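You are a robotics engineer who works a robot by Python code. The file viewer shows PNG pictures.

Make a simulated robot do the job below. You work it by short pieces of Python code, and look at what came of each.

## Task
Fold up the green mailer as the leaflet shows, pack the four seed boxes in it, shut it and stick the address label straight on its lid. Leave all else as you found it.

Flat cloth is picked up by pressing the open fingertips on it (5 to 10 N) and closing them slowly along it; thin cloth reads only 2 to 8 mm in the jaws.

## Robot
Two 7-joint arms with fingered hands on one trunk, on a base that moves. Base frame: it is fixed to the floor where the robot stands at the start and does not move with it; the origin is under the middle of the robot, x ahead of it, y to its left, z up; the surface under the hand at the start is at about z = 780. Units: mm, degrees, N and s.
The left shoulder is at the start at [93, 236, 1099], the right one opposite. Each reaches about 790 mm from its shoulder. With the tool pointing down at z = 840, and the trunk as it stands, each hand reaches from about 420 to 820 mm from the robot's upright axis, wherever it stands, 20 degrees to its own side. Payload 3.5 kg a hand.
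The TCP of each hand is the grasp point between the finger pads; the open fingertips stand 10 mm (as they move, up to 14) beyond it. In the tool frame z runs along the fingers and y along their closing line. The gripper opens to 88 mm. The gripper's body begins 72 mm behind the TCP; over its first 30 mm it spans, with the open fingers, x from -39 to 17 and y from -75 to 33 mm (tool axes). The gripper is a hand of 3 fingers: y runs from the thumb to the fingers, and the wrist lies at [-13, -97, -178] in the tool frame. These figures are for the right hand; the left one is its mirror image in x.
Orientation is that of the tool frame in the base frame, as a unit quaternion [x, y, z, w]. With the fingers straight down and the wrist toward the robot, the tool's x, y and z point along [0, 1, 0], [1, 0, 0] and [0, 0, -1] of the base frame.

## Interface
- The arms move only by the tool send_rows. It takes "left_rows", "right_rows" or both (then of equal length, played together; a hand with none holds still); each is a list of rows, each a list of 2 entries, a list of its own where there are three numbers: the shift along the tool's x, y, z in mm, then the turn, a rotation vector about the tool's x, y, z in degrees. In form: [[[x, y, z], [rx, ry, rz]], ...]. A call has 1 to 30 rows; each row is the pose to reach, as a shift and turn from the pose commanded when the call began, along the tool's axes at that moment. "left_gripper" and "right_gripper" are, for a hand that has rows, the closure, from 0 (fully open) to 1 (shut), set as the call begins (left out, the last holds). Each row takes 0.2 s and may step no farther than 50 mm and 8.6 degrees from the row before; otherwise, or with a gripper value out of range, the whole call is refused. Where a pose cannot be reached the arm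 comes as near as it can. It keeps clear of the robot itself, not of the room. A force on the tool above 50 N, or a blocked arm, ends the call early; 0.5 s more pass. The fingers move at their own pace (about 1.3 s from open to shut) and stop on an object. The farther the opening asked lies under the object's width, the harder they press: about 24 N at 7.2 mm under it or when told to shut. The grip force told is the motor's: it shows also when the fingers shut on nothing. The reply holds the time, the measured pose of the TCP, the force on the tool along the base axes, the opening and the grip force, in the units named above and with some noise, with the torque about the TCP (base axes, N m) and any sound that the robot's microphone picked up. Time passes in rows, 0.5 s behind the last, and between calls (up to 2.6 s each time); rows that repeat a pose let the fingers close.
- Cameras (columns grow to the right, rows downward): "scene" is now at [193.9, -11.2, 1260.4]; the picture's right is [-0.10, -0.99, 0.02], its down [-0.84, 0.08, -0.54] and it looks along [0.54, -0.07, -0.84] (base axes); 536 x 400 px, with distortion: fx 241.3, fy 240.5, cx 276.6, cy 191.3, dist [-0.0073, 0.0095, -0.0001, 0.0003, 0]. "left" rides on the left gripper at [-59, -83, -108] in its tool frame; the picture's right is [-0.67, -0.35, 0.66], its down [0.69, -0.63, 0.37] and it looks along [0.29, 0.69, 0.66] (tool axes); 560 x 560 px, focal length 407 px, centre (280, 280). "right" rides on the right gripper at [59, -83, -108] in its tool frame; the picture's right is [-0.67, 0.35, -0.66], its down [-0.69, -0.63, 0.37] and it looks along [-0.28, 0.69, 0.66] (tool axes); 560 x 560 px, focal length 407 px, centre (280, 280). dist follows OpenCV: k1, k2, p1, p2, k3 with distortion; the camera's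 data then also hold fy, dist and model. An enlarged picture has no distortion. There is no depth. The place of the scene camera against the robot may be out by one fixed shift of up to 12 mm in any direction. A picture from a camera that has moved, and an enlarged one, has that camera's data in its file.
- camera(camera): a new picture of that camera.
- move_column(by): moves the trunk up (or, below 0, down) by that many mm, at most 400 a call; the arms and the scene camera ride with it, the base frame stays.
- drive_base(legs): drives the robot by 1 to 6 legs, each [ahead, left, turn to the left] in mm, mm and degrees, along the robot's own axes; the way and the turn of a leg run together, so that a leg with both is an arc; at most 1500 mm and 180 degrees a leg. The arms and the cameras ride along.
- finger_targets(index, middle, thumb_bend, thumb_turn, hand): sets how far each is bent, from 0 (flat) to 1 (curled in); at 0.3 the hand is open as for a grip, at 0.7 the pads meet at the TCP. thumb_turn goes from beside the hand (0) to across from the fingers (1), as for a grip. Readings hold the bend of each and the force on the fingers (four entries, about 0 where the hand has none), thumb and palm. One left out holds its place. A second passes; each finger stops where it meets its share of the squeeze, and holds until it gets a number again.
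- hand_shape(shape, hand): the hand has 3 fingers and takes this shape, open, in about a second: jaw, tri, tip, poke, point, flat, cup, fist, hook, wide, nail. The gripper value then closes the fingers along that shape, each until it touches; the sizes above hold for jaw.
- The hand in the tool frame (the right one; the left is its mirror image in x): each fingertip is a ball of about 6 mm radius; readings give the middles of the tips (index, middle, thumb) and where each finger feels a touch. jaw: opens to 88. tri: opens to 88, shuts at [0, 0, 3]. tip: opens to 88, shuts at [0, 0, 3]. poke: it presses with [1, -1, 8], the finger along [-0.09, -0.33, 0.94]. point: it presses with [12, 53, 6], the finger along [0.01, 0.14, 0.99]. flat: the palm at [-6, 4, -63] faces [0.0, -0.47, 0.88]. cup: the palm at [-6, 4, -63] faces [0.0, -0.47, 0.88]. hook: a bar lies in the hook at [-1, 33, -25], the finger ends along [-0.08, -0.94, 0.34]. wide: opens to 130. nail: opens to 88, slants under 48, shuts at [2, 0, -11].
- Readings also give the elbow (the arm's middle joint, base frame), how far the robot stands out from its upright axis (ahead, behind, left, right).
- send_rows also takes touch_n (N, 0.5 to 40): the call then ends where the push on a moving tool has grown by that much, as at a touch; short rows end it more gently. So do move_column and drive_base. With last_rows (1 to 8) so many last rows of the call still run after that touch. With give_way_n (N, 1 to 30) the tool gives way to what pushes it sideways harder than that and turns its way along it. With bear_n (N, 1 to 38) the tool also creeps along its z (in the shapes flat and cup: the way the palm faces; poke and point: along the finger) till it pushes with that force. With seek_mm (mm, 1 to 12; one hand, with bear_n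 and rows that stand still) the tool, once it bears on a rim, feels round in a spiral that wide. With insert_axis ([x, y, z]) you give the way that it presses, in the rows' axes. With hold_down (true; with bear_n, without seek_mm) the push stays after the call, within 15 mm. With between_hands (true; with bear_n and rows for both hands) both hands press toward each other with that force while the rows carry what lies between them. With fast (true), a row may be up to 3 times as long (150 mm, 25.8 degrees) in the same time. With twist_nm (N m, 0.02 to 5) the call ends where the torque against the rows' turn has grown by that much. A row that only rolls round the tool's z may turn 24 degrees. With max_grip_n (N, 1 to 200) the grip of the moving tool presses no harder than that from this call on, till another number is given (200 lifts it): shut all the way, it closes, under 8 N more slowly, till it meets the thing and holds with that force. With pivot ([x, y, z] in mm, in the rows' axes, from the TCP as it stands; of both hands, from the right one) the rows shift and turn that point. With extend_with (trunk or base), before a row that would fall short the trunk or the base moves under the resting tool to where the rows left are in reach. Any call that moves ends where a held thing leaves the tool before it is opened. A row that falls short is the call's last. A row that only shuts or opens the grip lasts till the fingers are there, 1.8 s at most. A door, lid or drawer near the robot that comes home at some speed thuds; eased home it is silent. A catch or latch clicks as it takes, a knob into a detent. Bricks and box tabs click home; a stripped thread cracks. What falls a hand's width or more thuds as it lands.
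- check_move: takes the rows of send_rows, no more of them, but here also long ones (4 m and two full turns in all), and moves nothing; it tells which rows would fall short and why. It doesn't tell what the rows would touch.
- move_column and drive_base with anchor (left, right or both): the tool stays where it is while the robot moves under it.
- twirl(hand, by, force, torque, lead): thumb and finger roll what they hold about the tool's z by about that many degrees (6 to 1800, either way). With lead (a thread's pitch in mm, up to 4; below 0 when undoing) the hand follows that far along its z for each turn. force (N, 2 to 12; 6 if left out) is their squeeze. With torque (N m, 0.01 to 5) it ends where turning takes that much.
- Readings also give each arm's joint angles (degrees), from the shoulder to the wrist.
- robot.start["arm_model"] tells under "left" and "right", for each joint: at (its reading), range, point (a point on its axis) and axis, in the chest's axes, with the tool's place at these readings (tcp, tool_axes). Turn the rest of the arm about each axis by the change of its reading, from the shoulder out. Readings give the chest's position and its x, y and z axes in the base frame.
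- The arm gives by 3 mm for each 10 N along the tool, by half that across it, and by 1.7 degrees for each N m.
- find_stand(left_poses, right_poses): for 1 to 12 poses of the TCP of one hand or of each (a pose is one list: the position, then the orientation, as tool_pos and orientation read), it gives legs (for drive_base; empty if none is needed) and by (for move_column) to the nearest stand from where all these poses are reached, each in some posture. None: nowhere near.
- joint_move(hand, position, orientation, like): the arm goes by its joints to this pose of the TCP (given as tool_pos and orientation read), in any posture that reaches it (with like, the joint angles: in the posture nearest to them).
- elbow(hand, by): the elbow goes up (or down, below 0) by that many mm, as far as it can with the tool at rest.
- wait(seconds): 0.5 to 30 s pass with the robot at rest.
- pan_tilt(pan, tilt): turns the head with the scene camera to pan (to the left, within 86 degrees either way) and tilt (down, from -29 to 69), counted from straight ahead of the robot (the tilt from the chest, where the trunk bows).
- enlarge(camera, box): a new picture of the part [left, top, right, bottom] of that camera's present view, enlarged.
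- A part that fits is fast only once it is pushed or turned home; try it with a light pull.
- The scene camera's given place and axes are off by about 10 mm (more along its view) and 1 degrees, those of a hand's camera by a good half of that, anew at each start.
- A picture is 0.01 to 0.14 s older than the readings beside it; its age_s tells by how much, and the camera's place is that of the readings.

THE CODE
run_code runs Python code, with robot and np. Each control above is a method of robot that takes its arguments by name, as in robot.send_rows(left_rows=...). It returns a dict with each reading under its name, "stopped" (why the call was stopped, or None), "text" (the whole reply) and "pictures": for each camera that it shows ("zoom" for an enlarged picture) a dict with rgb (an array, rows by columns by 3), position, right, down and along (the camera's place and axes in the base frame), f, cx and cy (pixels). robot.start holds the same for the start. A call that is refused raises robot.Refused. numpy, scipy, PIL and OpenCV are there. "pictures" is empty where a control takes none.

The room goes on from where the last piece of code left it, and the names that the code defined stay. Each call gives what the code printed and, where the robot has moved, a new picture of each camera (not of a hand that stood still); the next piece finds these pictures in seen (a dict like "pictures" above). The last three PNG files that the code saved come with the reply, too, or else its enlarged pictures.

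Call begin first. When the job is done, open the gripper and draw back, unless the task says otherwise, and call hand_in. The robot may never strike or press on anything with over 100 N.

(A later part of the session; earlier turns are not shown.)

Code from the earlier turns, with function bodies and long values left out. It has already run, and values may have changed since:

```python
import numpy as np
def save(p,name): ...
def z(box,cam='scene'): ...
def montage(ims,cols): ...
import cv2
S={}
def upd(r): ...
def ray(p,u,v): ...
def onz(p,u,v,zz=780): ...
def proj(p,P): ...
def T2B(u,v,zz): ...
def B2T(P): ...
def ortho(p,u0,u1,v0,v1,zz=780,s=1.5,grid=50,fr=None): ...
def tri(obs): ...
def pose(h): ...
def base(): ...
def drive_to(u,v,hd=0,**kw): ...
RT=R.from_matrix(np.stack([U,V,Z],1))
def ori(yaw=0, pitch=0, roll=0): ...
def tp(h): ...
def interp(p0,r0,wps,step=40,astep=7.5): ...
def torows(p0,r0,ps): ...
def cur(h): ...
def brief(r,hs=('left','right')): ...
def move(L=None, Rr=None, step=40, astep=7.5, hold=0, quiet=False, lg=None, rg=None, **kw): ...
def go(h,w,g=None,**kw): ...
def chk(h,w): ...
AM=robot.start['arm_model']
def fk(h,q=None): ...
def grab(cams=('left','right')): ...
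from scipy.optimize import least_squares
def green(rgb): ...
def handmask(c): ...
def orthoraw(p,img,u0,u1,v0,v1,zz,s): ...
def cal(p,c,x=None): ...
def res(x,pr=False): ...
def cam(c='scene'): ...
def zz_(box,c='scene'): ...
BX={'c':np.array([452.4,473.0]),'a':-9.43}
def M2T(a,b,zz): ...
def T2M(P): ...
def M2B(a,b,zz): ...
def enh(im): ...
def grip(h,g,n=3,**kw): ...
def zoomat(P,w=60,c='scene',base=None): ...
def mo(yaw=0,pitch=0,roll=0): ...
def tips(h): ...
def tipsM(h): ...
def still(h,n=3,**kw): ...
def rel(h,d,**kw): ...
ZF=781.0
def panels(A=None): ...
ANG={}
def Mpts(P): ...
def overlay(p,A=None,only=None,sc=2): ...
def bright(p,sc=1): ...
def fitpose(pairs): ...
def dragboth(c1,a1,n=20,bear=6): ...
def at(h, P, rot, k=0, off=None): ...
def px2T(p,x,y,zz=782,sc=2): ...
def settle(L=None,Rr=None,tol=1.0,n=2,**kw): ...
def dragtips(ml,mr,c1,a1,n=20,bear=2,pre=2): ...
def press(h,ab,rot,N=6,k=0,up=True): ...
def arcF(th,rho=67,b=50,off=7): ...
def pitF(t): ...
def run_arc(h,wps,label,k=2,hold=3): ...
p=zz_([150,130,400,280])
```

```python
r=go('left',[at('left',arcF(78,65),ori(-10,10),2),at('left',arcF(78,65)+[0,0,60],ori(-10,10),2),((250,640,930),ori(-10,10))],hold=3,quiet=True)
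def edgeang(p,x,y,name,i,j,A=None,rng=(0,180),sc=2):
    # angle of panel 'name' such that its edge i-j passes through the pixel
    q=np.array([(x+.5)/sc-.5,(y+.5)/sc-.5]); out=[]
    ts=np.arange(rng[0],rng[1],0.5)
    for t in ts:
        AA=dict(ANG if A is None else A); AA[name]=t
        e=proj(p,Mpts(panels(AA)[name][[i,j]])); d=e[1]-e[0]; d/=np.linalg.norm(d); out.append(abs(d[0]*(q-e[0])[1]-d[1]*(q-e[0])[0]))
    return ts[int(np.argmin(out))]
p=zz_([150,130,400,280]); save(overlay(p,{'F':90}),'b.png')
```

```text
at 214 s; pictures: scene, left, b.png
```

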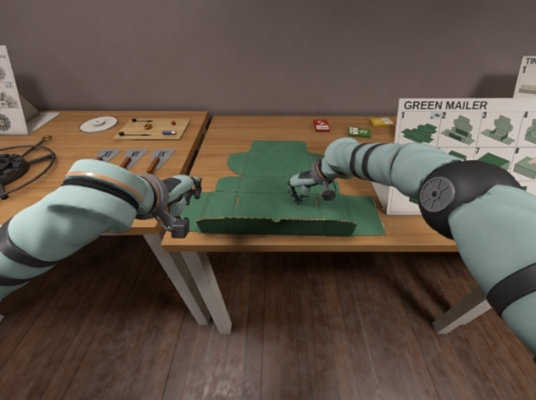

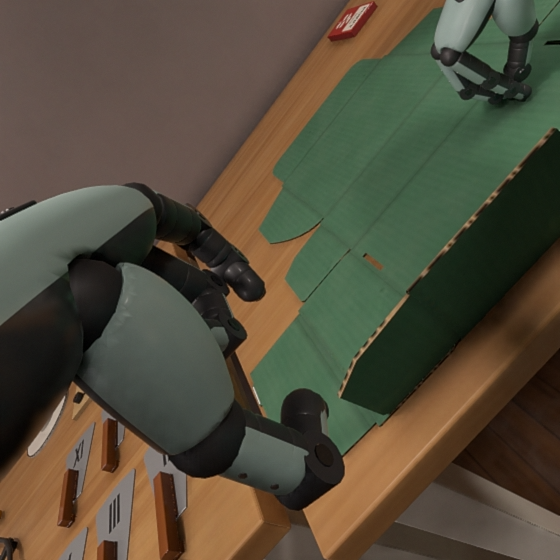

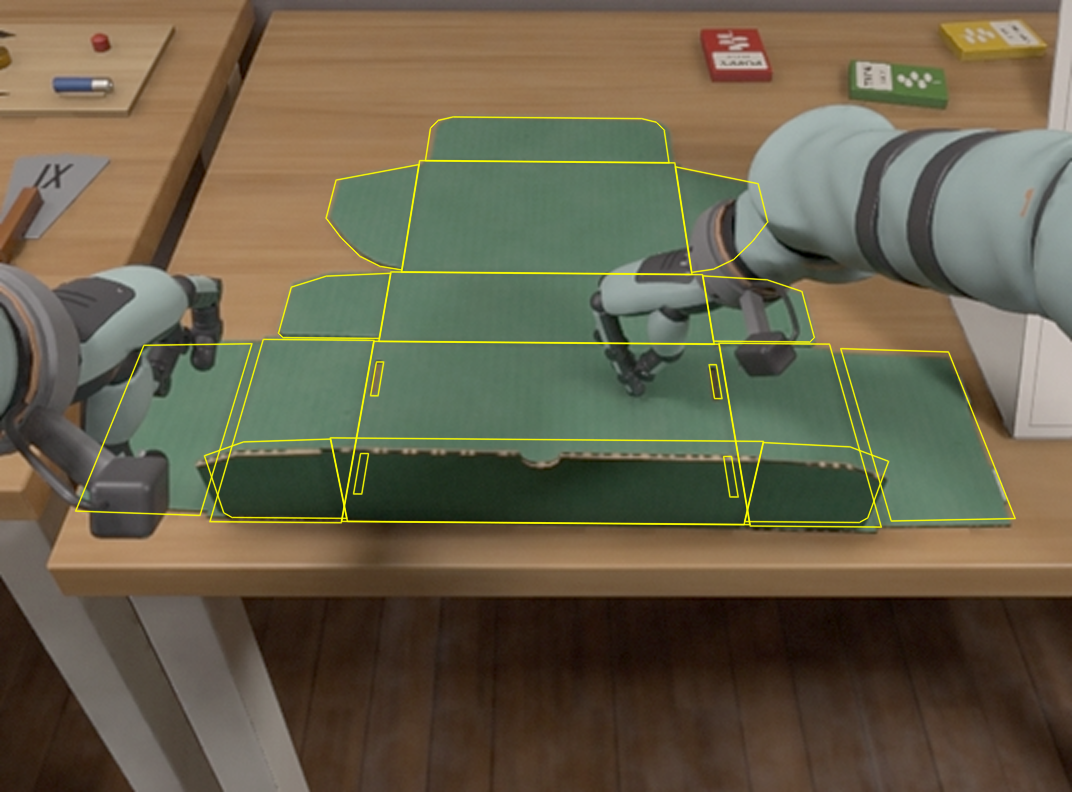

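```python
print(edgeang(p,700,459,'F',1,2,rng=(50,120)),edgeang(p,380,451,'F',1,2,rng=(50,120)))
BX['c']=np.array([380.,474.5]); BX['a']=-0.4
r=go('left',[at('left',arcF(80,65)+[-5,0,55],ori(-10,8),2),at('left',arcF(80,65)+[-3,0,0],ori(-10,8),2)],quiet=True)
r=run_arc('left',[at('left',arcF(t,65),ori(-10,max(0,8-(t-80)*0.2)),2) for t in (90,100,110,120,128,134)],134)
r=run_arc('left',[at('left',arcF(t,65),ori(-10,0),2) for t in (138,142)],142)
p=zz_([150,130,400,280]); save(overlay(p,{'F':142}),'a.png')
r=go('left',[at('left',arcF(t,65),ori(-10,0),2) for t in (130,120,110,100,90,85)]+[at('left',arcF(85,65)+[0,0,60],ori(-10,0),2),((280,660,930),ori(-20,0))],hold=3,quiet=True)
p=zz_([150,130,400,280]); save(overlay(p,{'F':90}),'b.png')
```

```text
80.5 83.0
134 [-40.4  50.3 832.1] [-4.56 -0.26  1.84] [0.0, 0.0, 0.1, 0.0, 4.5, 0.1] [None, None, [2.0, -26.4, -3.5]]
142 [-29.6  49.3 829.4] [-8.09  1.56  6.7 ] [0.0, 0.0, 0.0, 0.1, 10.2, 0.0] [None, None, [3.2, -24.8, -3.5]]
at 222 s; pictures: scene, left, a.png, b.png
```

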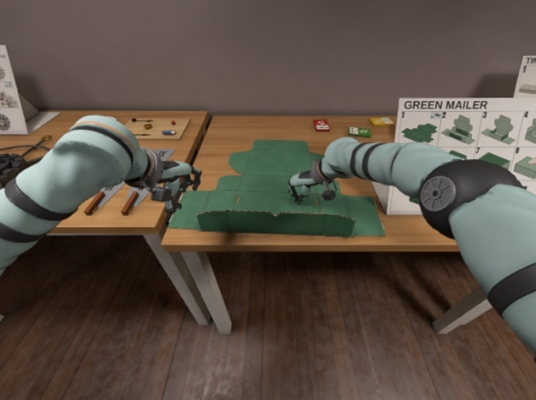

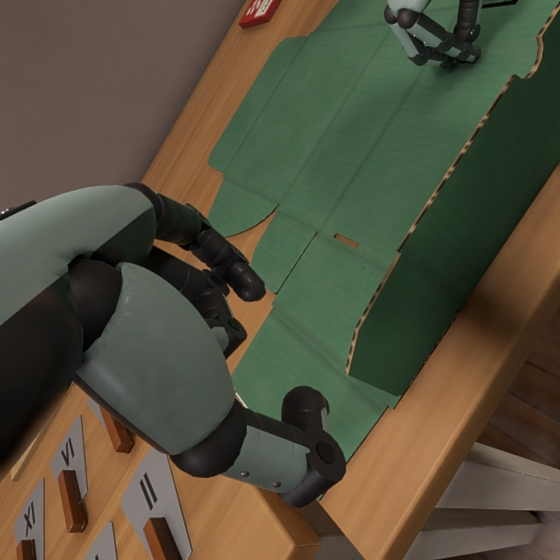

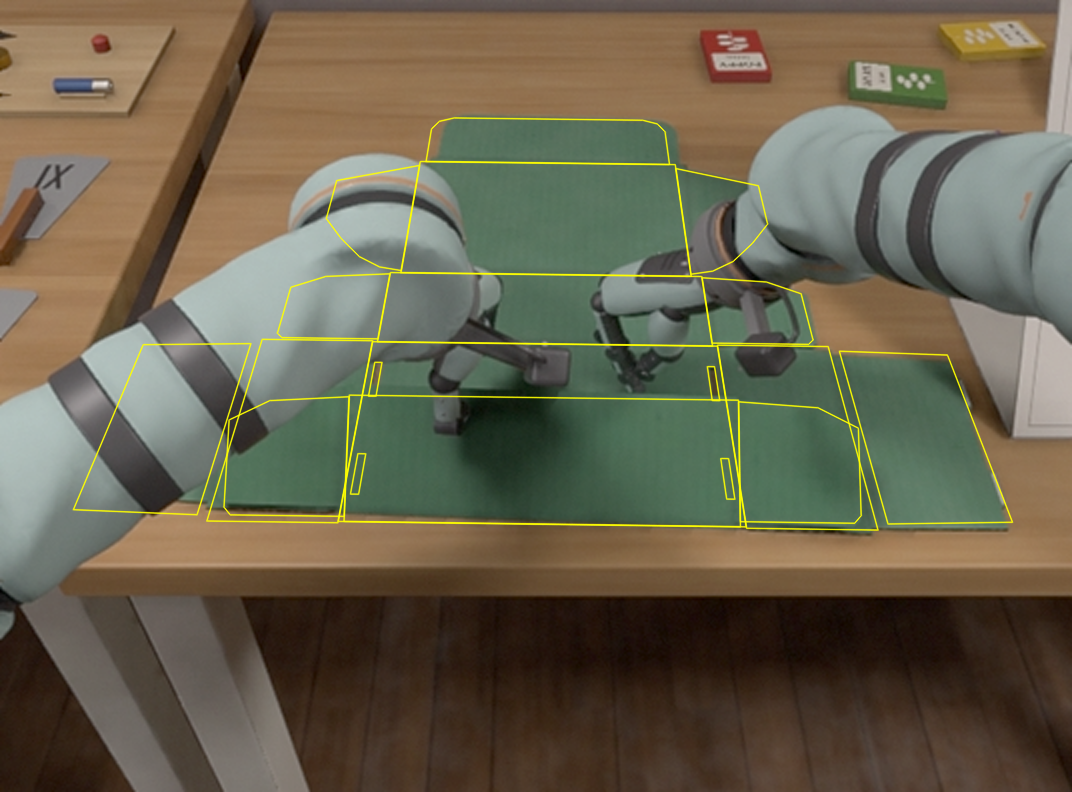

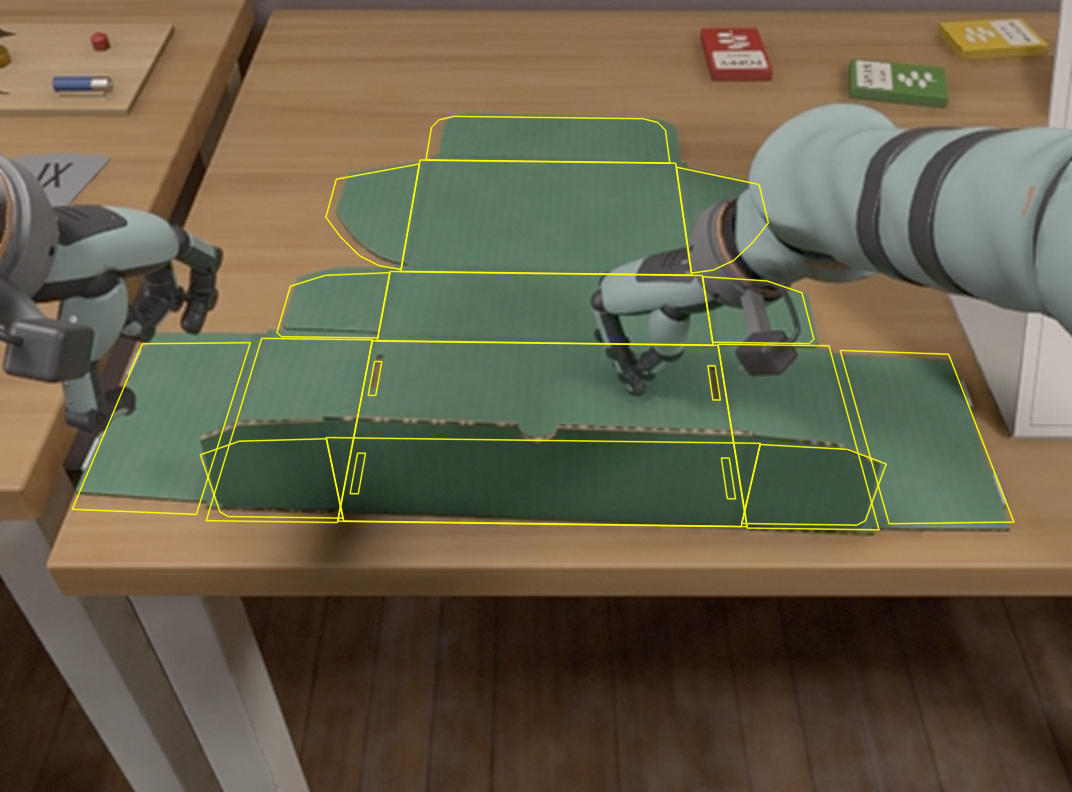

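```python
def fit(obs,free,sc=2):
    # obs: (picture, panel, vertex or (i,j) edge, x, y[, sc]); free: names among u,v,a and angles
    def setx(x):
        for n,val in zip(free,x):
            if n=='u': BX['c'][0]=val
            elif n=='v': BX['c'][1]=val
            elif n=='a': BX['a']=val
            else: ANG[n]=val
    x0=[BX['c'][0] if n=='u' else BX['c'][1] if n=='v' else BX['a'] if n=='a' else ANG.get(n,0) for n in free]
    def f(x):
        setx(x); Pn=panels(ANG); out=[]
        for o in obs:
            p,nm,i,xx,yy=o[:5]; s_=o[5] if len(o)>5 else sc
            q=np.array([(xx+.5)/s_-.5,(yy+.5)/s_-.5])
            if isinstance(i,tuple):
                e=proj(p,Mpts(Pn[nm][list(i)])); d=e[1]-e[0]; d/=np.linalg.norm(d); out.append(d[0]*(q-e[0])[1]-d[1]*(q-e[0])[0])
            else: out+=list(proj(p,Mpts(Pn[nm][[i]]))[0]-q)
        return np.array(out)
    s_=least_squares(f,np.array(x0,float)+1e-3); setx(s_.x); print(dict(zip(free,s_.x.round(1))),'res',f(s_.x).round(1))
ANG['F']=95
fit([(p,'Il',1,78,492),(p,'Ir',1,1007,529),(p,'Wl',5,345,177),(p,'F',2,327,418),(p,'F',1,750,434)],['u','v','a','F'])
rel('right',(0,0,110),quiet=True)
r=move(Rr=(M2T(-74,-35,895),mo(0,0)),rg=0.6,hold=4)
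```

```text
{'u': np.float64(383.7), 'v': np.float64(475.4), 'a': np.float64(-2.1), 'F': np.float64(95.3)} res [-2.1  0.2  1.7 -0.5  0.6 -2.2 -1.2 -0.1  1.1 -0.5]
right p [378.5 423.6 890.3] z [ 0.    0.02 -1.  ] y [0.77 0.64 0.02] F [-0.3 -0.2  0. ] gap 33.9 ff [0.1, 0.0, 0.0, 0.0, 0.0, 0.0] elb [  89.  257. 1230.]
   right hand out of reach, approached as far as the arm can : row 4 (row 4: joint 3, 5 at its end (1 is at the shoulder); short by 11.0 mm and 8.0 degrees)
   right joints allow a turn about the tool's z of : [0.0, -50.0]
at 225 s; pictures: scene, right
```

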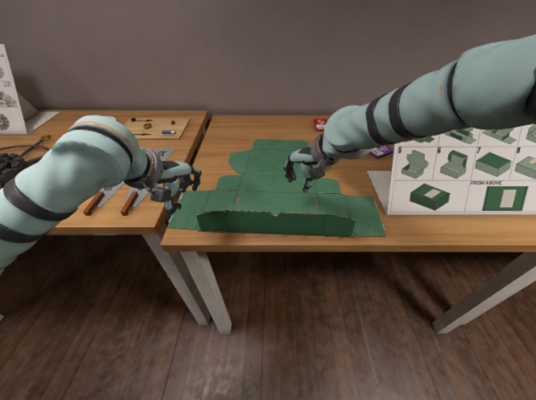

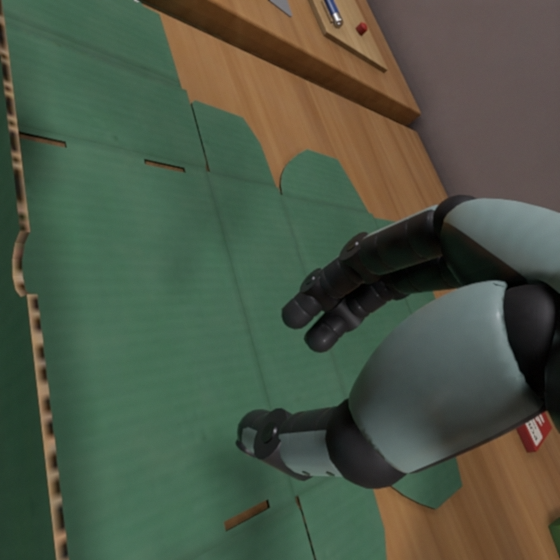

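```python
print(S['left_joint angles'],S['right_joint angles'],S['chest position'],S['chest axes'],S['trunk travel left (down, up)'])
def fkfull(h,q):
    m=AM[h]; Rm=np.eye(3); t=np.zeros(3); pts=[]; axs=[]
    for i in range(7):
        p=np.array(m['point'][i]); a=np.array(m['axis'][i]); a=a/np.linalg.norm(a)
        pts.append(Rm@p+t); axs.append(Rm@a)
        Q=cv2.Rodrigues(a*np.radians(q[i]-m['at'][i]))[0]
        t=Rm@(p-Q@p)+t; Rm=Rm@Q
    return Rm@np.array(m['tcp'])+t,Rm@np.array(m['tool_axes']).T,np.array(pts),np.array(axs)
def chestT():
    C=np.array(S['chest axes']).T; c=np.array(S['chest position']); M=RT.inv().as_matrix()
    return M@C,M@c
def ik(h,P,rot,q0,ch=None,it=60):
    C,c=ch or chestT(); Pt=C.T@(np.array(P)-c); Rt=C.T@rot.as_matrix(); q=np.array(q0,float); rg=np.array(AM[h]['range'])
    for k in range(it):
        p,Rm,pts,axs=fkfull(h,q); e=np.r_[(Pt-p)/300,cv2.Rodrigues(Rt@Rm.T)[0].ravel()]
        if np.linalg.norm(e)<2e-3: return q,True,(C@pts.T).T+c
        J=np.vstack([np.cross(axs,p-pts).T/300,axs.T]); dq=J.T@np.linalg.solve(J@J.T+2e-3*np.eye(6),e)
        dq=np.degrees(dq); dq*=min(1,20/np.abs(dq).max()); q=np.clip(q+dq,rg[:,0],rg[:,1])
    return q,False,(C@pts.T).T+c
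def sols(h,P,rot,n=60,seed=0,ch=None):
    g=np.random.default_rng(seed); rg=np.array(AM[h]['range']); out=[]
    for i in range(n):
        q,ok,pts=ik(h,P,rot,g.uniform(rg[:,0],rg[:,1]),ch)
        if ok: out.append((float(np.min(np.minimum(q-rg[:,0],rg[:,1]-q))),q,pts[3]))
    out.sort(key=lambda x:-x[0]); return out
for m_,q,e in sols('right',M2T(-74,-35,895),mo(0,0),120)[:25]: print(round(m_),q.round(),e.round())
chk('right',(M2T(-74,-35,895),mo(0,0)))
```

```text
[61.3, 54.3, -27.4, 110.7, 88.1, -102.6, 64.4] [132.7, 28.9, -147.8, 74.3, -160.6, -19.2, -42.1] [-51.7, 529.5, 1079.9] [[0.9086, -0.3496, -0.2287], [0.3589, 0.9334, -0.0008], [0.2137, -0.0814, 0.9735]] [-162.0, 293.0]
48 [  87.   37.  -62.   96.   80. -107.  109.] [ 110.  167. 1041.]
48 [113.  42. -98.  96.  86. -77. 113.] [ 108.  183. 1166.]
48 [107.  42. -89.  96.  85. -85. 113.] [ 111.  172. 1136.]
48 [103.  42. -84.  96.  84. -88. 112.] [ 112.  169. 1122.]
46 [  78.   30.  -48.   95.   75. -118.  106.] [100. 182. 989.]
44 [  76.   28.  -45.   95.   74. -120.  105.] [ 97. 188. 978.]
42 [  74.   27.  -43.   95.   73. -122.  104.] [ 94. 193. 968.]
41 [ 119.   40. -106.   96.   87.  -70.  114.] [ 103.  196. 1191.]
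37 [  70.   22.  -36.   95.   69. -127.  101.] [ 85. 210. 943.]
36 [  70.   21.  -35.   95.   68. -128.  100.] [ 84. 213. 941.]
36 [ 123.   39. -111.   96.   88.  -65.  114.] [  99.  206. 1206.]
35 [ 124.   39. -112.   96. -126.   64. -101.] [  98.  208. 1210.]
34 [  68.   18.  -32.   95.   66. -130.   98.] [ 79. 222. 930.]
33 [  68.   17.  -30.   95.   64. -131.   97.] [ 76. 228. 925.]
31 [ 126.   38. -116.   96.   89.  -61.  114.] [  95.  216. 1219.]
30 [  64.    9.  -22.   95.   57. -134.   90.] [ 61. 258. 902.]
30 [  64.    8.  -21.   95.   56. -134.   89.] [ 59. 261. 900.]
29 [  63.    6.  -20.   95.   53. -134.   87.] [ 55. 270. 896.]
29 [  63.    6.  -19.   95.   53. -135.   87.] [ 54. 271. 895.]
27 [  62.    4.  -17.   95.   50. -135.   85.] [ 50. 279. 892.]
22 [ 109.   42.  -92.   96. -142.   82. -114.] [ 110.  176. 1147.]
20 [ 107.   42.  -89.   96. -144.   84. -116.] [ 111.  173. 1139.]
20 [ 134.   33. -127.   96.   91.  -50.  114.] [  81.  248. 1249.]
18 [ 105.   42.  -86.   96. -146.   87. -118.] [ 112.  170. 1128.]
17 [ 104.   42.  -86.   96. -147.   87. -119.] [ 112.  170. 1126.]
right hand would fall short: row 1 (row 1: joint 3, 5 at its end (1 is at the shoulder); short by 68.0 mm and 40.0 degrees; another posture of the arm reaches the last pose; with extend_with the robot looks for a place from which the rows are in reach)
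right fingertips at the last pose, as now bent (base frame): [[471.0, 298.0, 893.0], [465.0, 285.0, 893.0], [426.0, 312.0, 893.0]]
at 225 s; pictures: scene
```

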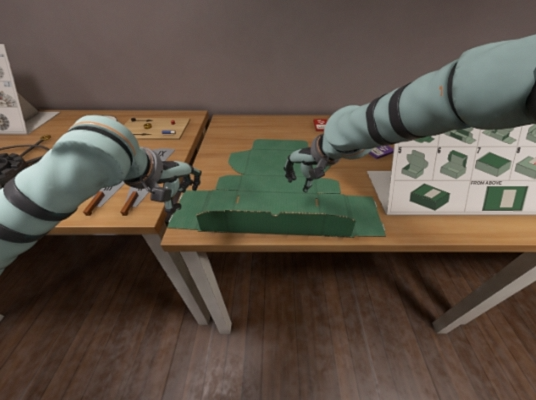

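```python
def jmove(h,P,rot,like=None):
    a=dict(hand=h,position=[float(x) for x in T2B(*P)],orientation=[float(x) for x in (RT*rot).as_quat()])
    if like is not None: a['like']=[float(x) for x in like]
    r=upd(robot.joint_move(**a)); brief(r,(h,)); print(S[h+'_joint angles']); return r
go('left',((300,720,980),ori(-30)),quiet=True)
r=go('right',((300,380,1060),ori(45)))
s_=sols('right',(260,380,1060),ori(10),40)
for m_,q,e in s_[:6]: print(round(m_),q.round(),e.round())
q=[x for x in s_ if x[1][4]>0 and x[1][5]<0][0][1]
r=jmove('right',(260,380,1060),ori(10),q)
```

```text
right p [354.8 412.7 937.2] z [ 0.    0.04 -1.  ] y [0.74 0.67 0.03] F [-0.3  0.5  0.2] gap 33.9 ff [0.0, 0.1, 0.0, 0.1, 0.0, 0.0] elb [  67.  239. 1274.]
   right hand out of reach, approached as far as the arm can : row 2 (row 2: joint 3, 5 at its end (1 is at the shoulder); short by 22.0 mm and 2.0 degrees)
   right joints allow a turn about the tool's z of : [0.0, -70.0]
36 [  93.   52.  -43.  108.  108. -122.  100.] [  88.  106. 1109.]
36 [  94.   52.  -44.  108.  108. -121.  100.] [  87.  105. 1112.]
36 [126.  64. -89. 108. 108. -81.  89.] [  37.   94. 1242.]
28 [  87.   45.  -33.  107.  110. -136.  104.] [  97.  126. 1073.]
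27 [ 111.   62.  -69.  108. -131.   96. -145.] [  59.   88. 1191.]
23 [ 147.   60. -117.  108.  111.  -60.   82.] [   2.  126. 1308.]
right p [ 259.9  381.3 1060.4] z [-0.  0. -1.] y [ 0.98  0.18 -0.  ] F [-0.5  0.4  1. ] gap 34.2 ff [0.1, 0.0, 0.1, 0.0, 0.0, 0.0] elb [  83.  103. 1118.]
[95.3, 53.5, -45.8, 108.2, 108.2, -118.9, 99.6]
at 233 s; pictures: scene, right, left
```

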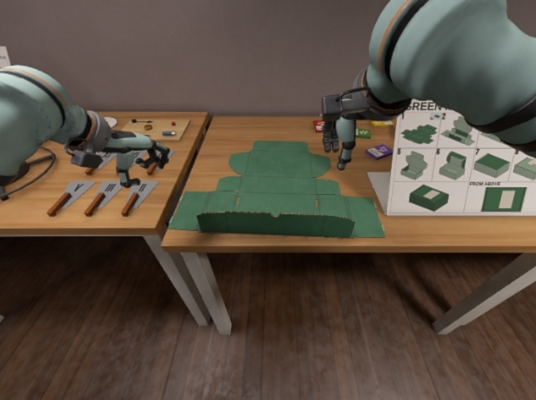

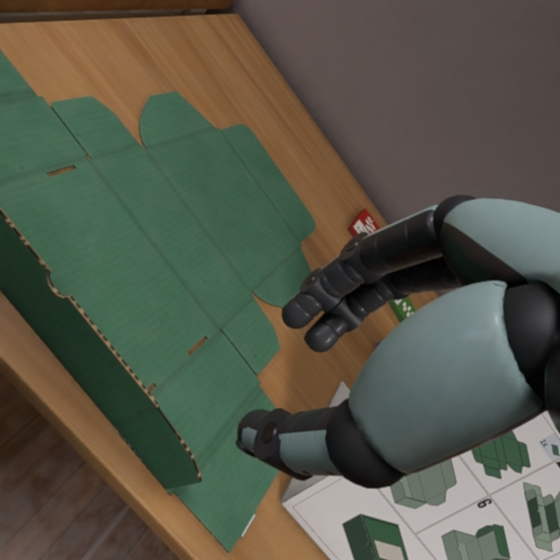

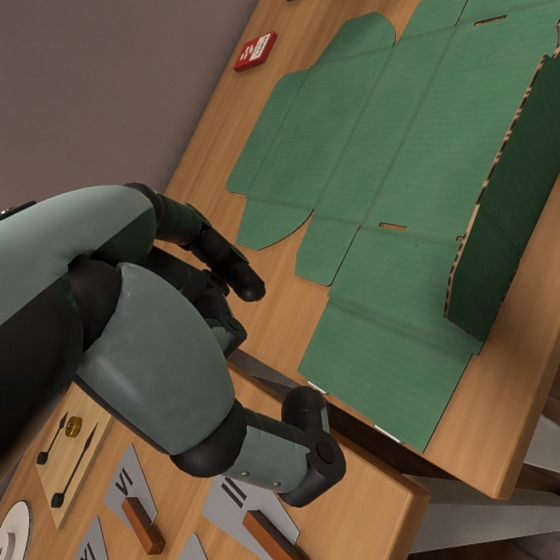

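```python
upd(robot.hand_shape(shape='jaw',hand='left'))
for i in range(2): r=upd(robot.finger_targets(hand='left',index=0.03,middle=0.06,thumb_bend=1.0,thumb_turn=0.9))
print(S['left_fingertips'],S['left_bend'])
def arcB(th,rho=165,b=135,off=8):
    t=np.radians(th); return M2T(77.5+rho*np.cos(t)+off*np.sin(t),b,ZF+rho*np.sin(t)-off*np.cos(t))
def path_ok(h,wps,du=0,dv=0,dz=0,verbose=True):
    C,c=chestT(); c=c+[du,dv,dz]; q=np.array(S[h+'_joint angles']); rg=np.array(AM[h]['range']); out=[]
    for P,rot in wps:
        q,ok,pts=ik(h,P,rot,q,(C,c),it=150); out.append(ok)
        if verbose: print(ok,q.round(),'margin',np.minimum(q-rg[:,0],rg[:,1]-q).min().round(),'elb',pts[3].round())
    return all(out)
wl=[at('left',arcB(0,165,200,0)+[0,0,12],mo(-55,0),1),at('left',arcB(5,165,155),mo(-55,0),1),at('left',arcB(35),mo(-65,30),1),at('left',arcB(60),mo(-80,30),1),at('left',arcB(90),mo(-90,30),1),at('left',arcB(135),mo(-90,20),1)]
wr=[(M2T(-74,-35,895),mo(0,0)),(M2T(-74,-35,825),mo(0,0)),(M2T(-74,-35,930),mo(0,-14)),(M2T(-5,-60,792),mo(35,0))]
for du in (110,150):
    print(du); path_ok('left',wl,du); path_ok('right',wr,du)
save(zoomat(tp('left')[0]+[0,0,30],70),'a.png')
```

```text
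[[-8.7, 71.0, -10.6], [9.7, 81.1, -9.4], [-14.3, 21.2, -14.3]] [0.1, 0.07, 1.0, 0.64]
110
False [ 87.  27.  15.   2.  61. -77. -56.] margin 0.0 elb [211. 764. 999.]
False [ 88.  23.  30.   2.  44. -74. -53.] margin 0.0 elb [214. 737. 996.]
False [ 83.  26.  69.   2.  45. -86. -74.] margin 0.0 elb [211. 746. 988.]
False [  87.   29.   67.    2.   52. -107.  -67.] margin 0.0 elb [ 216.  757. 1011.]
False [ 115.   41.  147.   22.  -67. -164.  172.] margin 0.0 elb [ 203.  814. 1165.]
False [ 131.   25.  147.   83.  -77. -116.  172.] margin 0.0 elb [ 199.  711. 1231.]
True [  88.   41.  -67.  120.   90. -122.  136.] margin 24.0 elb [ 213.  147. 1054.]
True [  78.   38.  -70.  118.   75. -117.  132.] margin 26.0 elb [ 201.  147. 1001.]
True [  92.   42.  -62.  111.  109. -121.  128.] margin 33.0 elb [ 216.  151. 1081.]
True [ 60.  40. -49. 103.  65. -81.  56.] margin 41.0 elb [154. 109. 935.]
150
False [ 83.  28. -16.   8.  95. -80. -52.] margin 6.0 elb [ 256.  768. 1018.]
True [ 85.  24. -17.   6.  93. -76. -51.] margin 4.0 elb [ 263.  736. 1030.]
True [  80.   13.   78.   29.   47. -107.  -63.] margin 27.0 elb [249. 731. 980.]
True [  86.   17.   82.   27.   52. -131.  -53.] margin 25.0 elb [ 258.  742. 1012.]
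True [ 108.   12.  134.   57.   14. -164.  -57.] margin 0.0 elb [ 269.  681. 1096.]
True [ 117.   -1.  136.   98.   -3. -164.  -87.] margin 0.0 elb [ 250.  605. 1126.]
True [  91.   42.  -71.  128.   94. -126.  147.] margin 16.0 elb [ 255.  150. 1070.]
True [  81.   39.  -75.  125.   79. -122.  144.] margin 19.0 elb [ 245.  149. 1011.]
True [  95.   44.  -64.  119.  112. -122.  137.] margin 25.0 elb [ 255.  147. 1094.]
True [ 58.  43. -51. 112.  64. -84.  64.] margin 32.0 elb [183.  93. 933.]
at 237 s; pictures: scene, left, a.png
```

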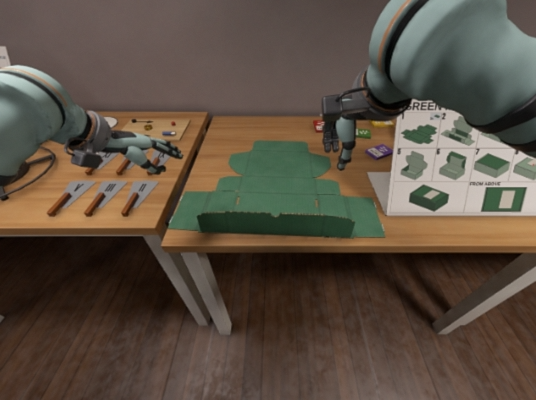

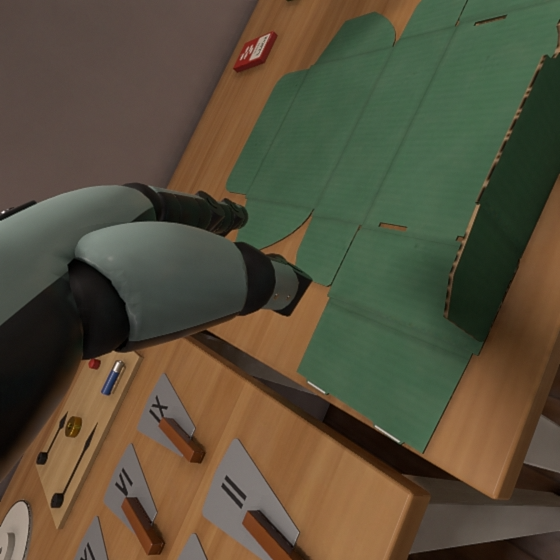

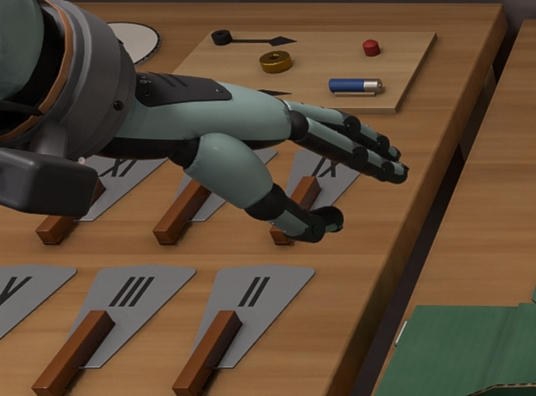

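```python
ims=[]
for tb,tt in ((1,0.0),(0.5,0.0),(0.0,0.0),(1,0.35)):
    for i in range(2): r=upd(robot.finger_targets(hand='left',index=0.0,middle=0.06,thumb_bend=tb,thumb_turn=tt))
    print(tb,tt,S['left_fingertips'],S['left_bend']); ims.append(zoomat(tp('left')[0]+[0,0,30],70)['rgb'])
save(montage(ims,2),'a.png')
go('right',((220,400,1040),ori(10)),quiet=True)
go('left',((250,720,980),ori(-45)),quiet=True)
drive_to(-120,505); brief({})
```

```text
1 0.0 [[-9.1, 71.8, -10.5], [8.5, 82.4, -10.0], [-36.8, 32.9, -37.2]] [0.09, 0.06, 1.0, 0.23]
0.5 0.0 [[-10.2, 80.0, -21.1], [8.5, 82.4, -10.0], [-74.9, 0.5, -43.4]] [0.0, 0.06, 0.37, 0.17]
0.0 0.0 [[-10.2, 80.0, -21.1], [8.5, 82.4, -10.0], [-90.1, -38.7, -76.3]] [0.0, 0.06, 0.0, 0.07]
1 0.35 [[-10.2, 80.0, -21.1], [8.5, 82.4, -10.0], [-48.1, 15.4, -25.2]] [0.0, 0.06, 0.81, 0.31]
drive None (array([-121.16907697,  499.57420348]), np.float64(0.10000000000000142))
left p [412.4 747.8 979.6] z [ 0. -0. -1.] y [ 0.7  -0.71  0.  ] F [-0.4  0.   0.4] gap 39.2 ff [0.1, 0.1, 0.1, 0.0, 0.0, 0.0] elb [ 158.  976. 1011.]
right p [ 384.5  424.6 1042.7] z [-0. -0. -1.] y [ 0.99  0.16 -0.  ] F [-0.   0.3 -0.5] gap 34.2 ff [0.0, 0.1, 0.1, 0.0, 0.0, 0.0] elb [ 244.  126. 1132.]
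at 251 s; pictures: scene, right, left, a.png
```

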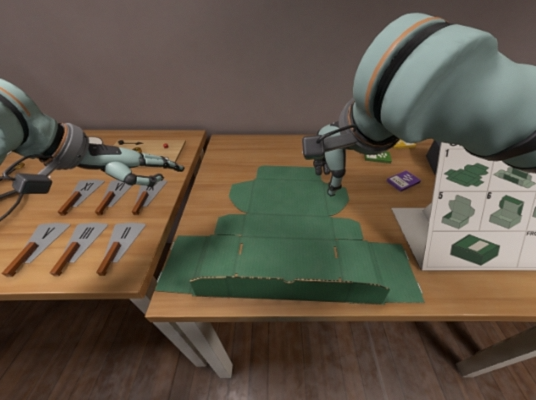

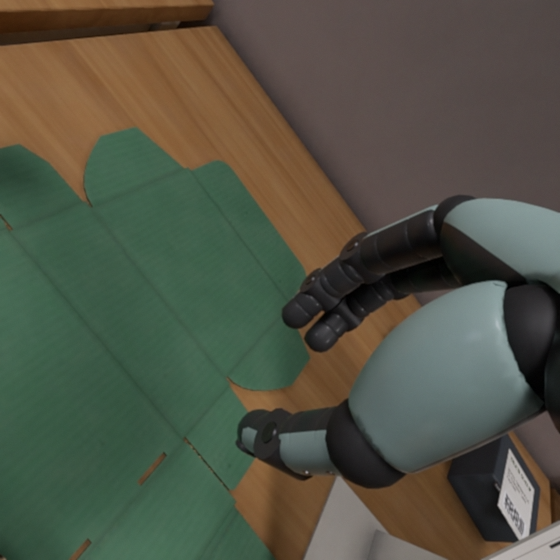

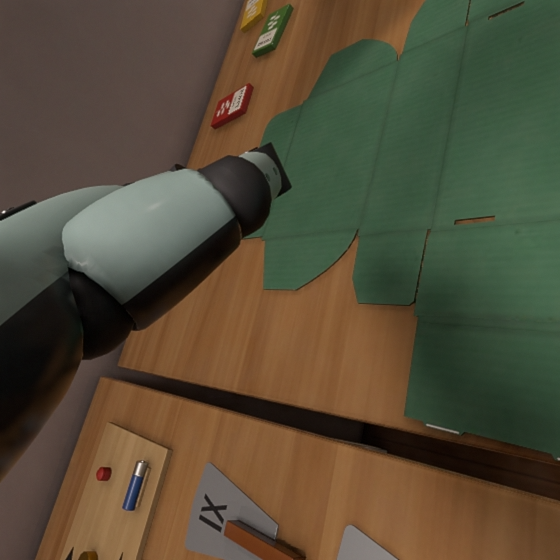

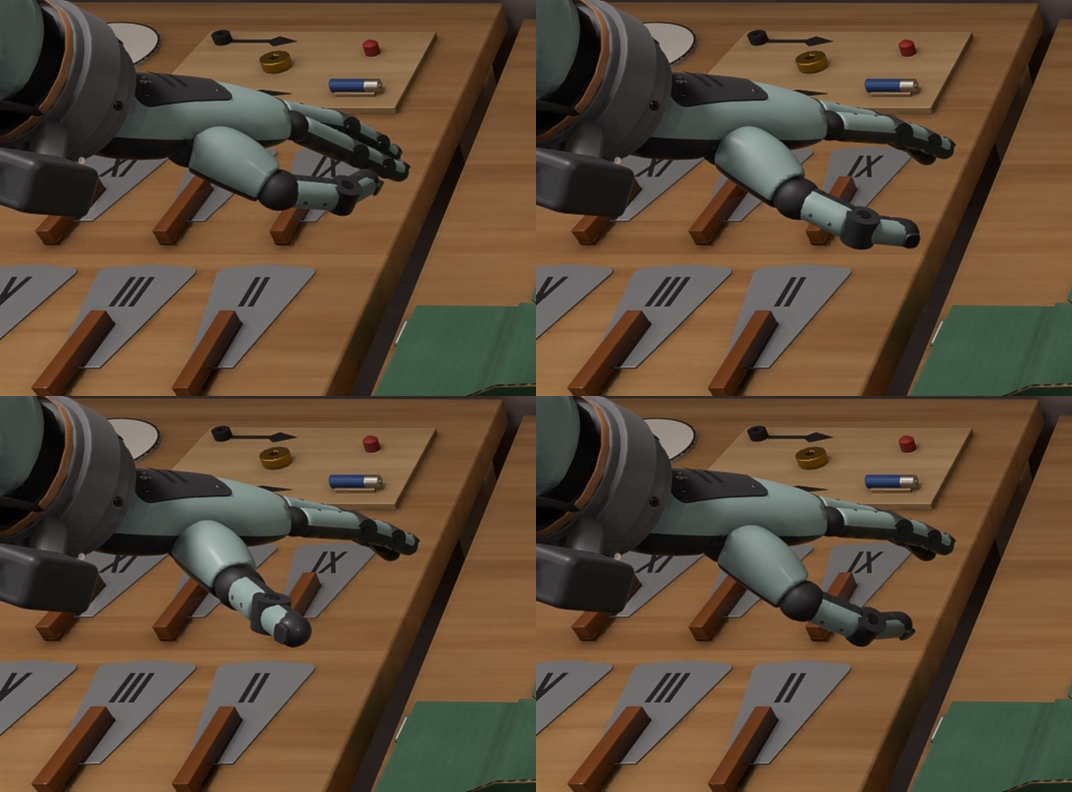

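```python
for i in range(2): r=upd(robot.finger_targets(hand='left',index=0.09,middle=0.06,thumb_bend=1,thumb_turn=0))
print(S['left_fingertips'])
p=zz_([130,150,440,330]); save(overlay(p),'a.png')
wl=[at('left',arcB(0,165,205,0)+[0,0,12],mo(-65,0),1),at('left',arcB(5,165,155),mo(-65,0),1),at('left',arcB(20,160,152),mo(-70,10),1),at('left',arcB(40,150,145),mo(-80,20),1),at('left',arcB(60,150,140),mo(-85,20),1),at('left',arcB(90,150,140),mo(-85,15),1),at('left',arcB(135,150,140),mo(-85,5),1)]
path_ok('left',wl); chk('left',wl)
r=go('right',[(M2T(-73,-35,960),mo(0,0)),(M2T(-73,-35,880),mo(0,0))],hold=2); save(overlay(cam('right'),sc=1),'b.png')
```

```text
[[-7.9, 74.2, -12.9], [8.5, 82.4, -10.0], [-32.7, 35.9, -45.9]]
False [ 87.  26.  26.   2.  55. -86. -61.] margin 0.0 elb [266. 786. 996.]
False [ 88.  22.  38.   2.  41. -82. -60.] margin 0.0 elb [270. 756. 999.]
False [ 86.  22.  54.   6.  40. -91. -64.] margin 4.0 elb [ 273.  771. 1014.]
False [  85.   19.   66.   17.   48. -114.  -62.] margin 15.0 elb [ 273.  800. 1037.]
True [  86.   10.   75.   37.   56. -143.  -45.] margin 21.0 elb [ 273.  733. 1008.]
True [ 110.   -4.  118.   76.   19. -164.  -56.] margin 0.0 elb [ 265.  630. 1092.]
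True [ 116.  -18.  121.  109.    6. -164.  -77.] margin 0.0 elb [ 227.  560. 1094.]
left hand would fall short: row 1, 2, 3, 4 (row 1: the arm is stretched; short by 15.0 mm and 1.0 degrees; another posture of the arm reaches the last pose; with extend_with the robot looks for a place from which the rows are in reach)
left fingertips at the last pose, as now bent (base frame): [[550.0, 457.0, 896.0], [564.0, 443.0, 893.0], [539.0, 503.0, 924.0]]
right p [308.2 440.6 879. ] z [-0. -0. -1.] y [ 1.   -0.04 -0.  ] F [ 0.2 -0.5 -1.1] gap 34.2 ff [0.0, 0.0, 0.0, 0.0, 0.0, 0.1] elb [ 256.  151. 1071.]
   left_mean force : [-0.08, -0.02, -0.06]
   right_mean force : [0.32, 0.09, -0.31]
   right joints allow a turn about the tool's z of : [10.0, -170.0]
at 255 s; pictures: scene, right, a.png, b.png
```

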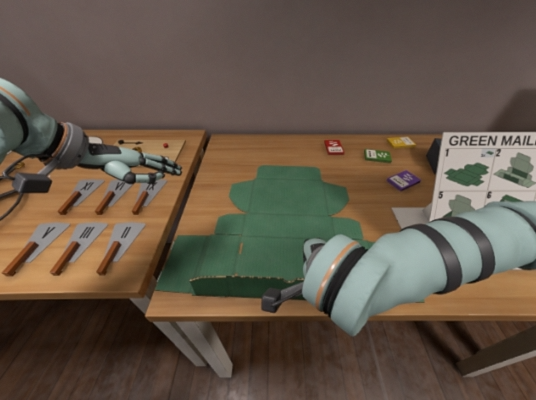

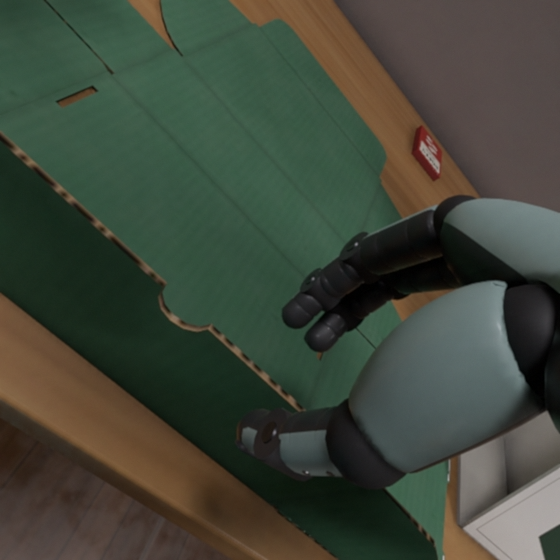

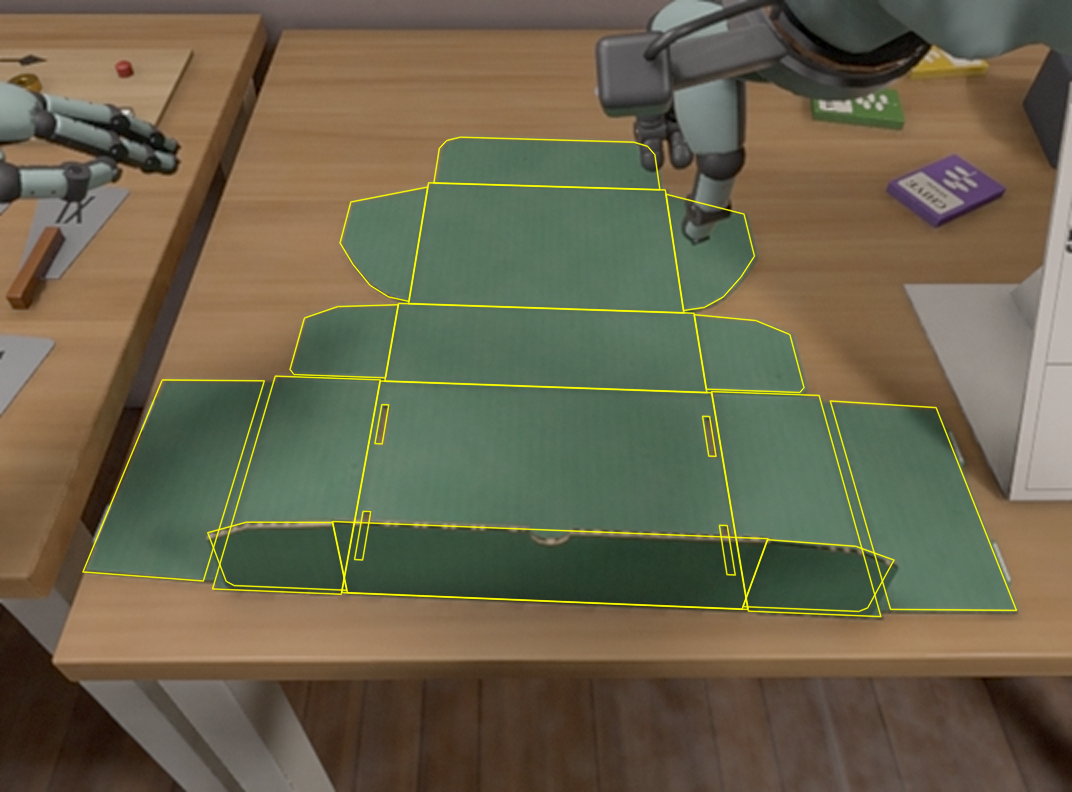

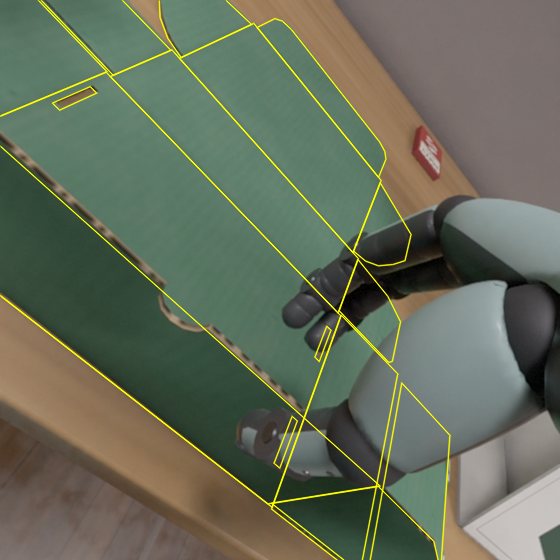

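```python
r=upd(robot.drive_base(legs=[[0,0,-16]],anchor='both')); brief(r); print(base(),S['left_joint angles'],S['right_joint angles'])
upd(robot.pan_tilt(pan=12,tilt=38))
path_ok('left',wl); chk('left',wl)
```

```text
left p [412.  750.4 981.3] z [-0. -0. -1.] y [ 0.71 -0.71  0.  ] F [ 0.6  0.2 -1.2] gap 40.7 ff [0.0, 0.0, 0.0, 0.0, 0.1, 0.0] elb [ 153.  981. 1017.]
right p [308.1 446.1 878.4] z [-0.  0. -1.] y [ 1.   -0.03 -0.  ] F [-0.3 -1.8 -0.1] gap 34.2 ff [0.0, 0.0, 0.0, 0.0, 0.0, 0.1] elb [ 195.  145. 1046.]
(array([-118.99691463,  502.55610066]), np.float64(-15.600000000000001)) [15.1, 76.7, 25.9, 117.4, 121.0, -100.1, 30.5] [90.7, 27.6, -71.3, 119.0, 84.9, -118.5, 131.4]
True [ 54.  48.  -2.  48. 103. -96. -36.] margin 46.0 elb [280. 831. 951.]
True [ 53.  44.  -5.  53.  99. -93. -31.] margin 51.0 elb [281. 816. 938.]
True [ 52.  45.   1.  54. 109. -96. -37.] margin 52.0 elb [275. 826. 936.]
True [  51.   45.    5.   53.  124. -106.  -42.] margin 40.0 elb [274. 830. 938.]
True [  48.   49.    5.   64.  132. -112.  -33.] margin 32.0 elb [262. 850. 937.]
True [  34.   56.    8.   91.  135. -108.  -20.] margin 29.0 elb [215. 904. 932.]
True [  14.   60.   14.  118.  130. -103.  -10.] margin 26.0 elb [140. 953. 929.]
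every row is in reach
left fingertips at the last pose, as now bent (base frame): [[550.0, 456.0, 894.0], [563.0, 443.0, 892.0], [539.0, 503.0, 923.0]]
at 259 s; pictures: scene, right, left
```

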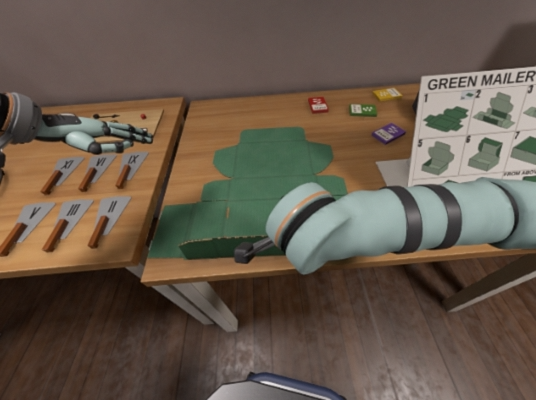

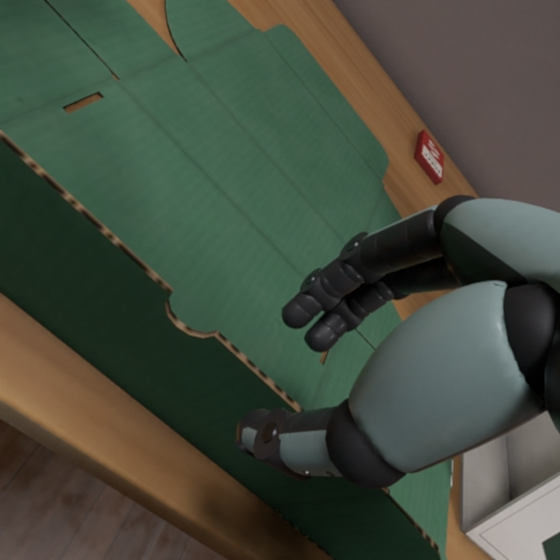

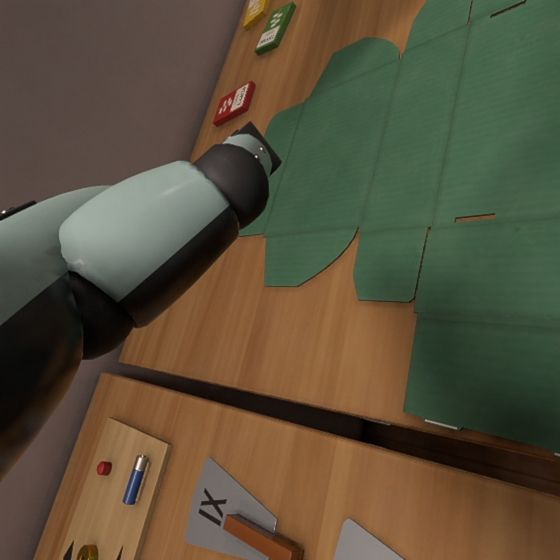

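```python
X,e=tri([(cal(seen['left'],'left'),103,374),(cal(seen['scene'],'scene'),185,97)]); print('neighbour corner',B2T(X).round(),e)
yl=-75
Lp=at('left',M2T(250,200,797),mo(yl,0),1)
r=move(L=[at('left',M2T(250,205,880),mo(yl,0),1),Lp],Rr=[(M2T(-75,-5,875),mo(0,-2)),(M2T(-75,-5,824),mo(0,-2))],step=25,hold=2); settle(Lp,(M2T(-75,-5,824),mo(0,-2)))
r=grip('right',1.0,6,max_grip_n=15); brief(r,('right',)); print(tipsM('right'),tipsM('left'))
p0R,r0R=tp('right')
def liftpose(h_): 
    return (p0R+[0,0,h_],mo(0,-2-np.degrees(np.arcsin(h_/451))))
r=go('right',[liftpose(h_) for h_ in (10,25,45,70,95,120)],hold=3)
p=zz_([130,110,400,310]); save(bright(p,2),'a.png')
```

```text
neighbour corner [1000.  793.  781.] [1.2, 0.5]
left p [616.4 745.5 796.7] z [ 0.   -0.01 -1.  ] y [ 0.22 -0.98  0.01] F [-0.6  0.1 -0.2] gap 40.9 ff [0.0, 0.0, 0.0, 0.0, 0.0, 0.1] elb [ 328.  773. 1032.]
right p [308.6 471.4 824. ] z [-0.04 -0.   -1.  ] y [ 1.   -0.04 -0.04] F [ 0.9 -0.8  0.4] gap 34.2 ff [0.0, 0.1, 0.0, 0.0, 0.0, 0.1] elb [ 193.  172. 1009.]
   left hand out of reach, approached as far as the arm can : row 14 (row 14: the arm is stretched; short by 8.0 mm and 0.0 degrees)
   left joints allow a turn about the tool's z of : [0.0, 0.0]
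   right joints allow a turn about the tool's z of : [30.0, -180.0]
right p [309.9 473.5 825.1] z [-0.03  0.   -1.  ] y [ 1.   -0.04 -0.03] F [-0.1 -0.4 -0.9] gap 0.0 ff [9.6, 5.0, 0.1, 0.1, 14.6, 0.0] elb [ 196.  178. 1010.]
   left_mean force : [-0.1, 0.07, -0.06]
   right_mean force : [0.18, -0.16, 0.02]
   right_touch : [[5.9, 3.1, 2.9], [-9.1, 3.3, 2.7], [-0.1, -0.2, 2.6]]
   right joints allow a turn about the tool's z of : [30.0, -180.0]
[[-68.    1.8 821. ]
 [-66.6 -12.4 821.5]
 [-77.7  -4.  823.3]] [[230.3 203.8 799.2]
 [248.3 200.1 796.3]
 [195.3 233.7 831.8]]
right p [307.6 473.4 945.8] z [-0.3   0.01 -0.95] y [ 0.95 -0.03 -0.3 ] F [-0.6 -0.1 -0.8] gap 0.0 ff [9.2, 4.8, 0.0, 0.0, 13.9, 0.0] elb [ 210.  180. 1104.]
   left_mean force : [0.17, 0.28, -0.25]
   right_mean force : [-0.34, 0.37, -0.32]
   right_touch : [[6.4, 3.4, 3.5], [-9.1, 2.7, 2.8], [0.6, -0.2, 3.0]]
   right joints allow a turn about the tool's z of : [60.0, -130.0]
at 269 s; pictures: scene, right, left, a.png
```

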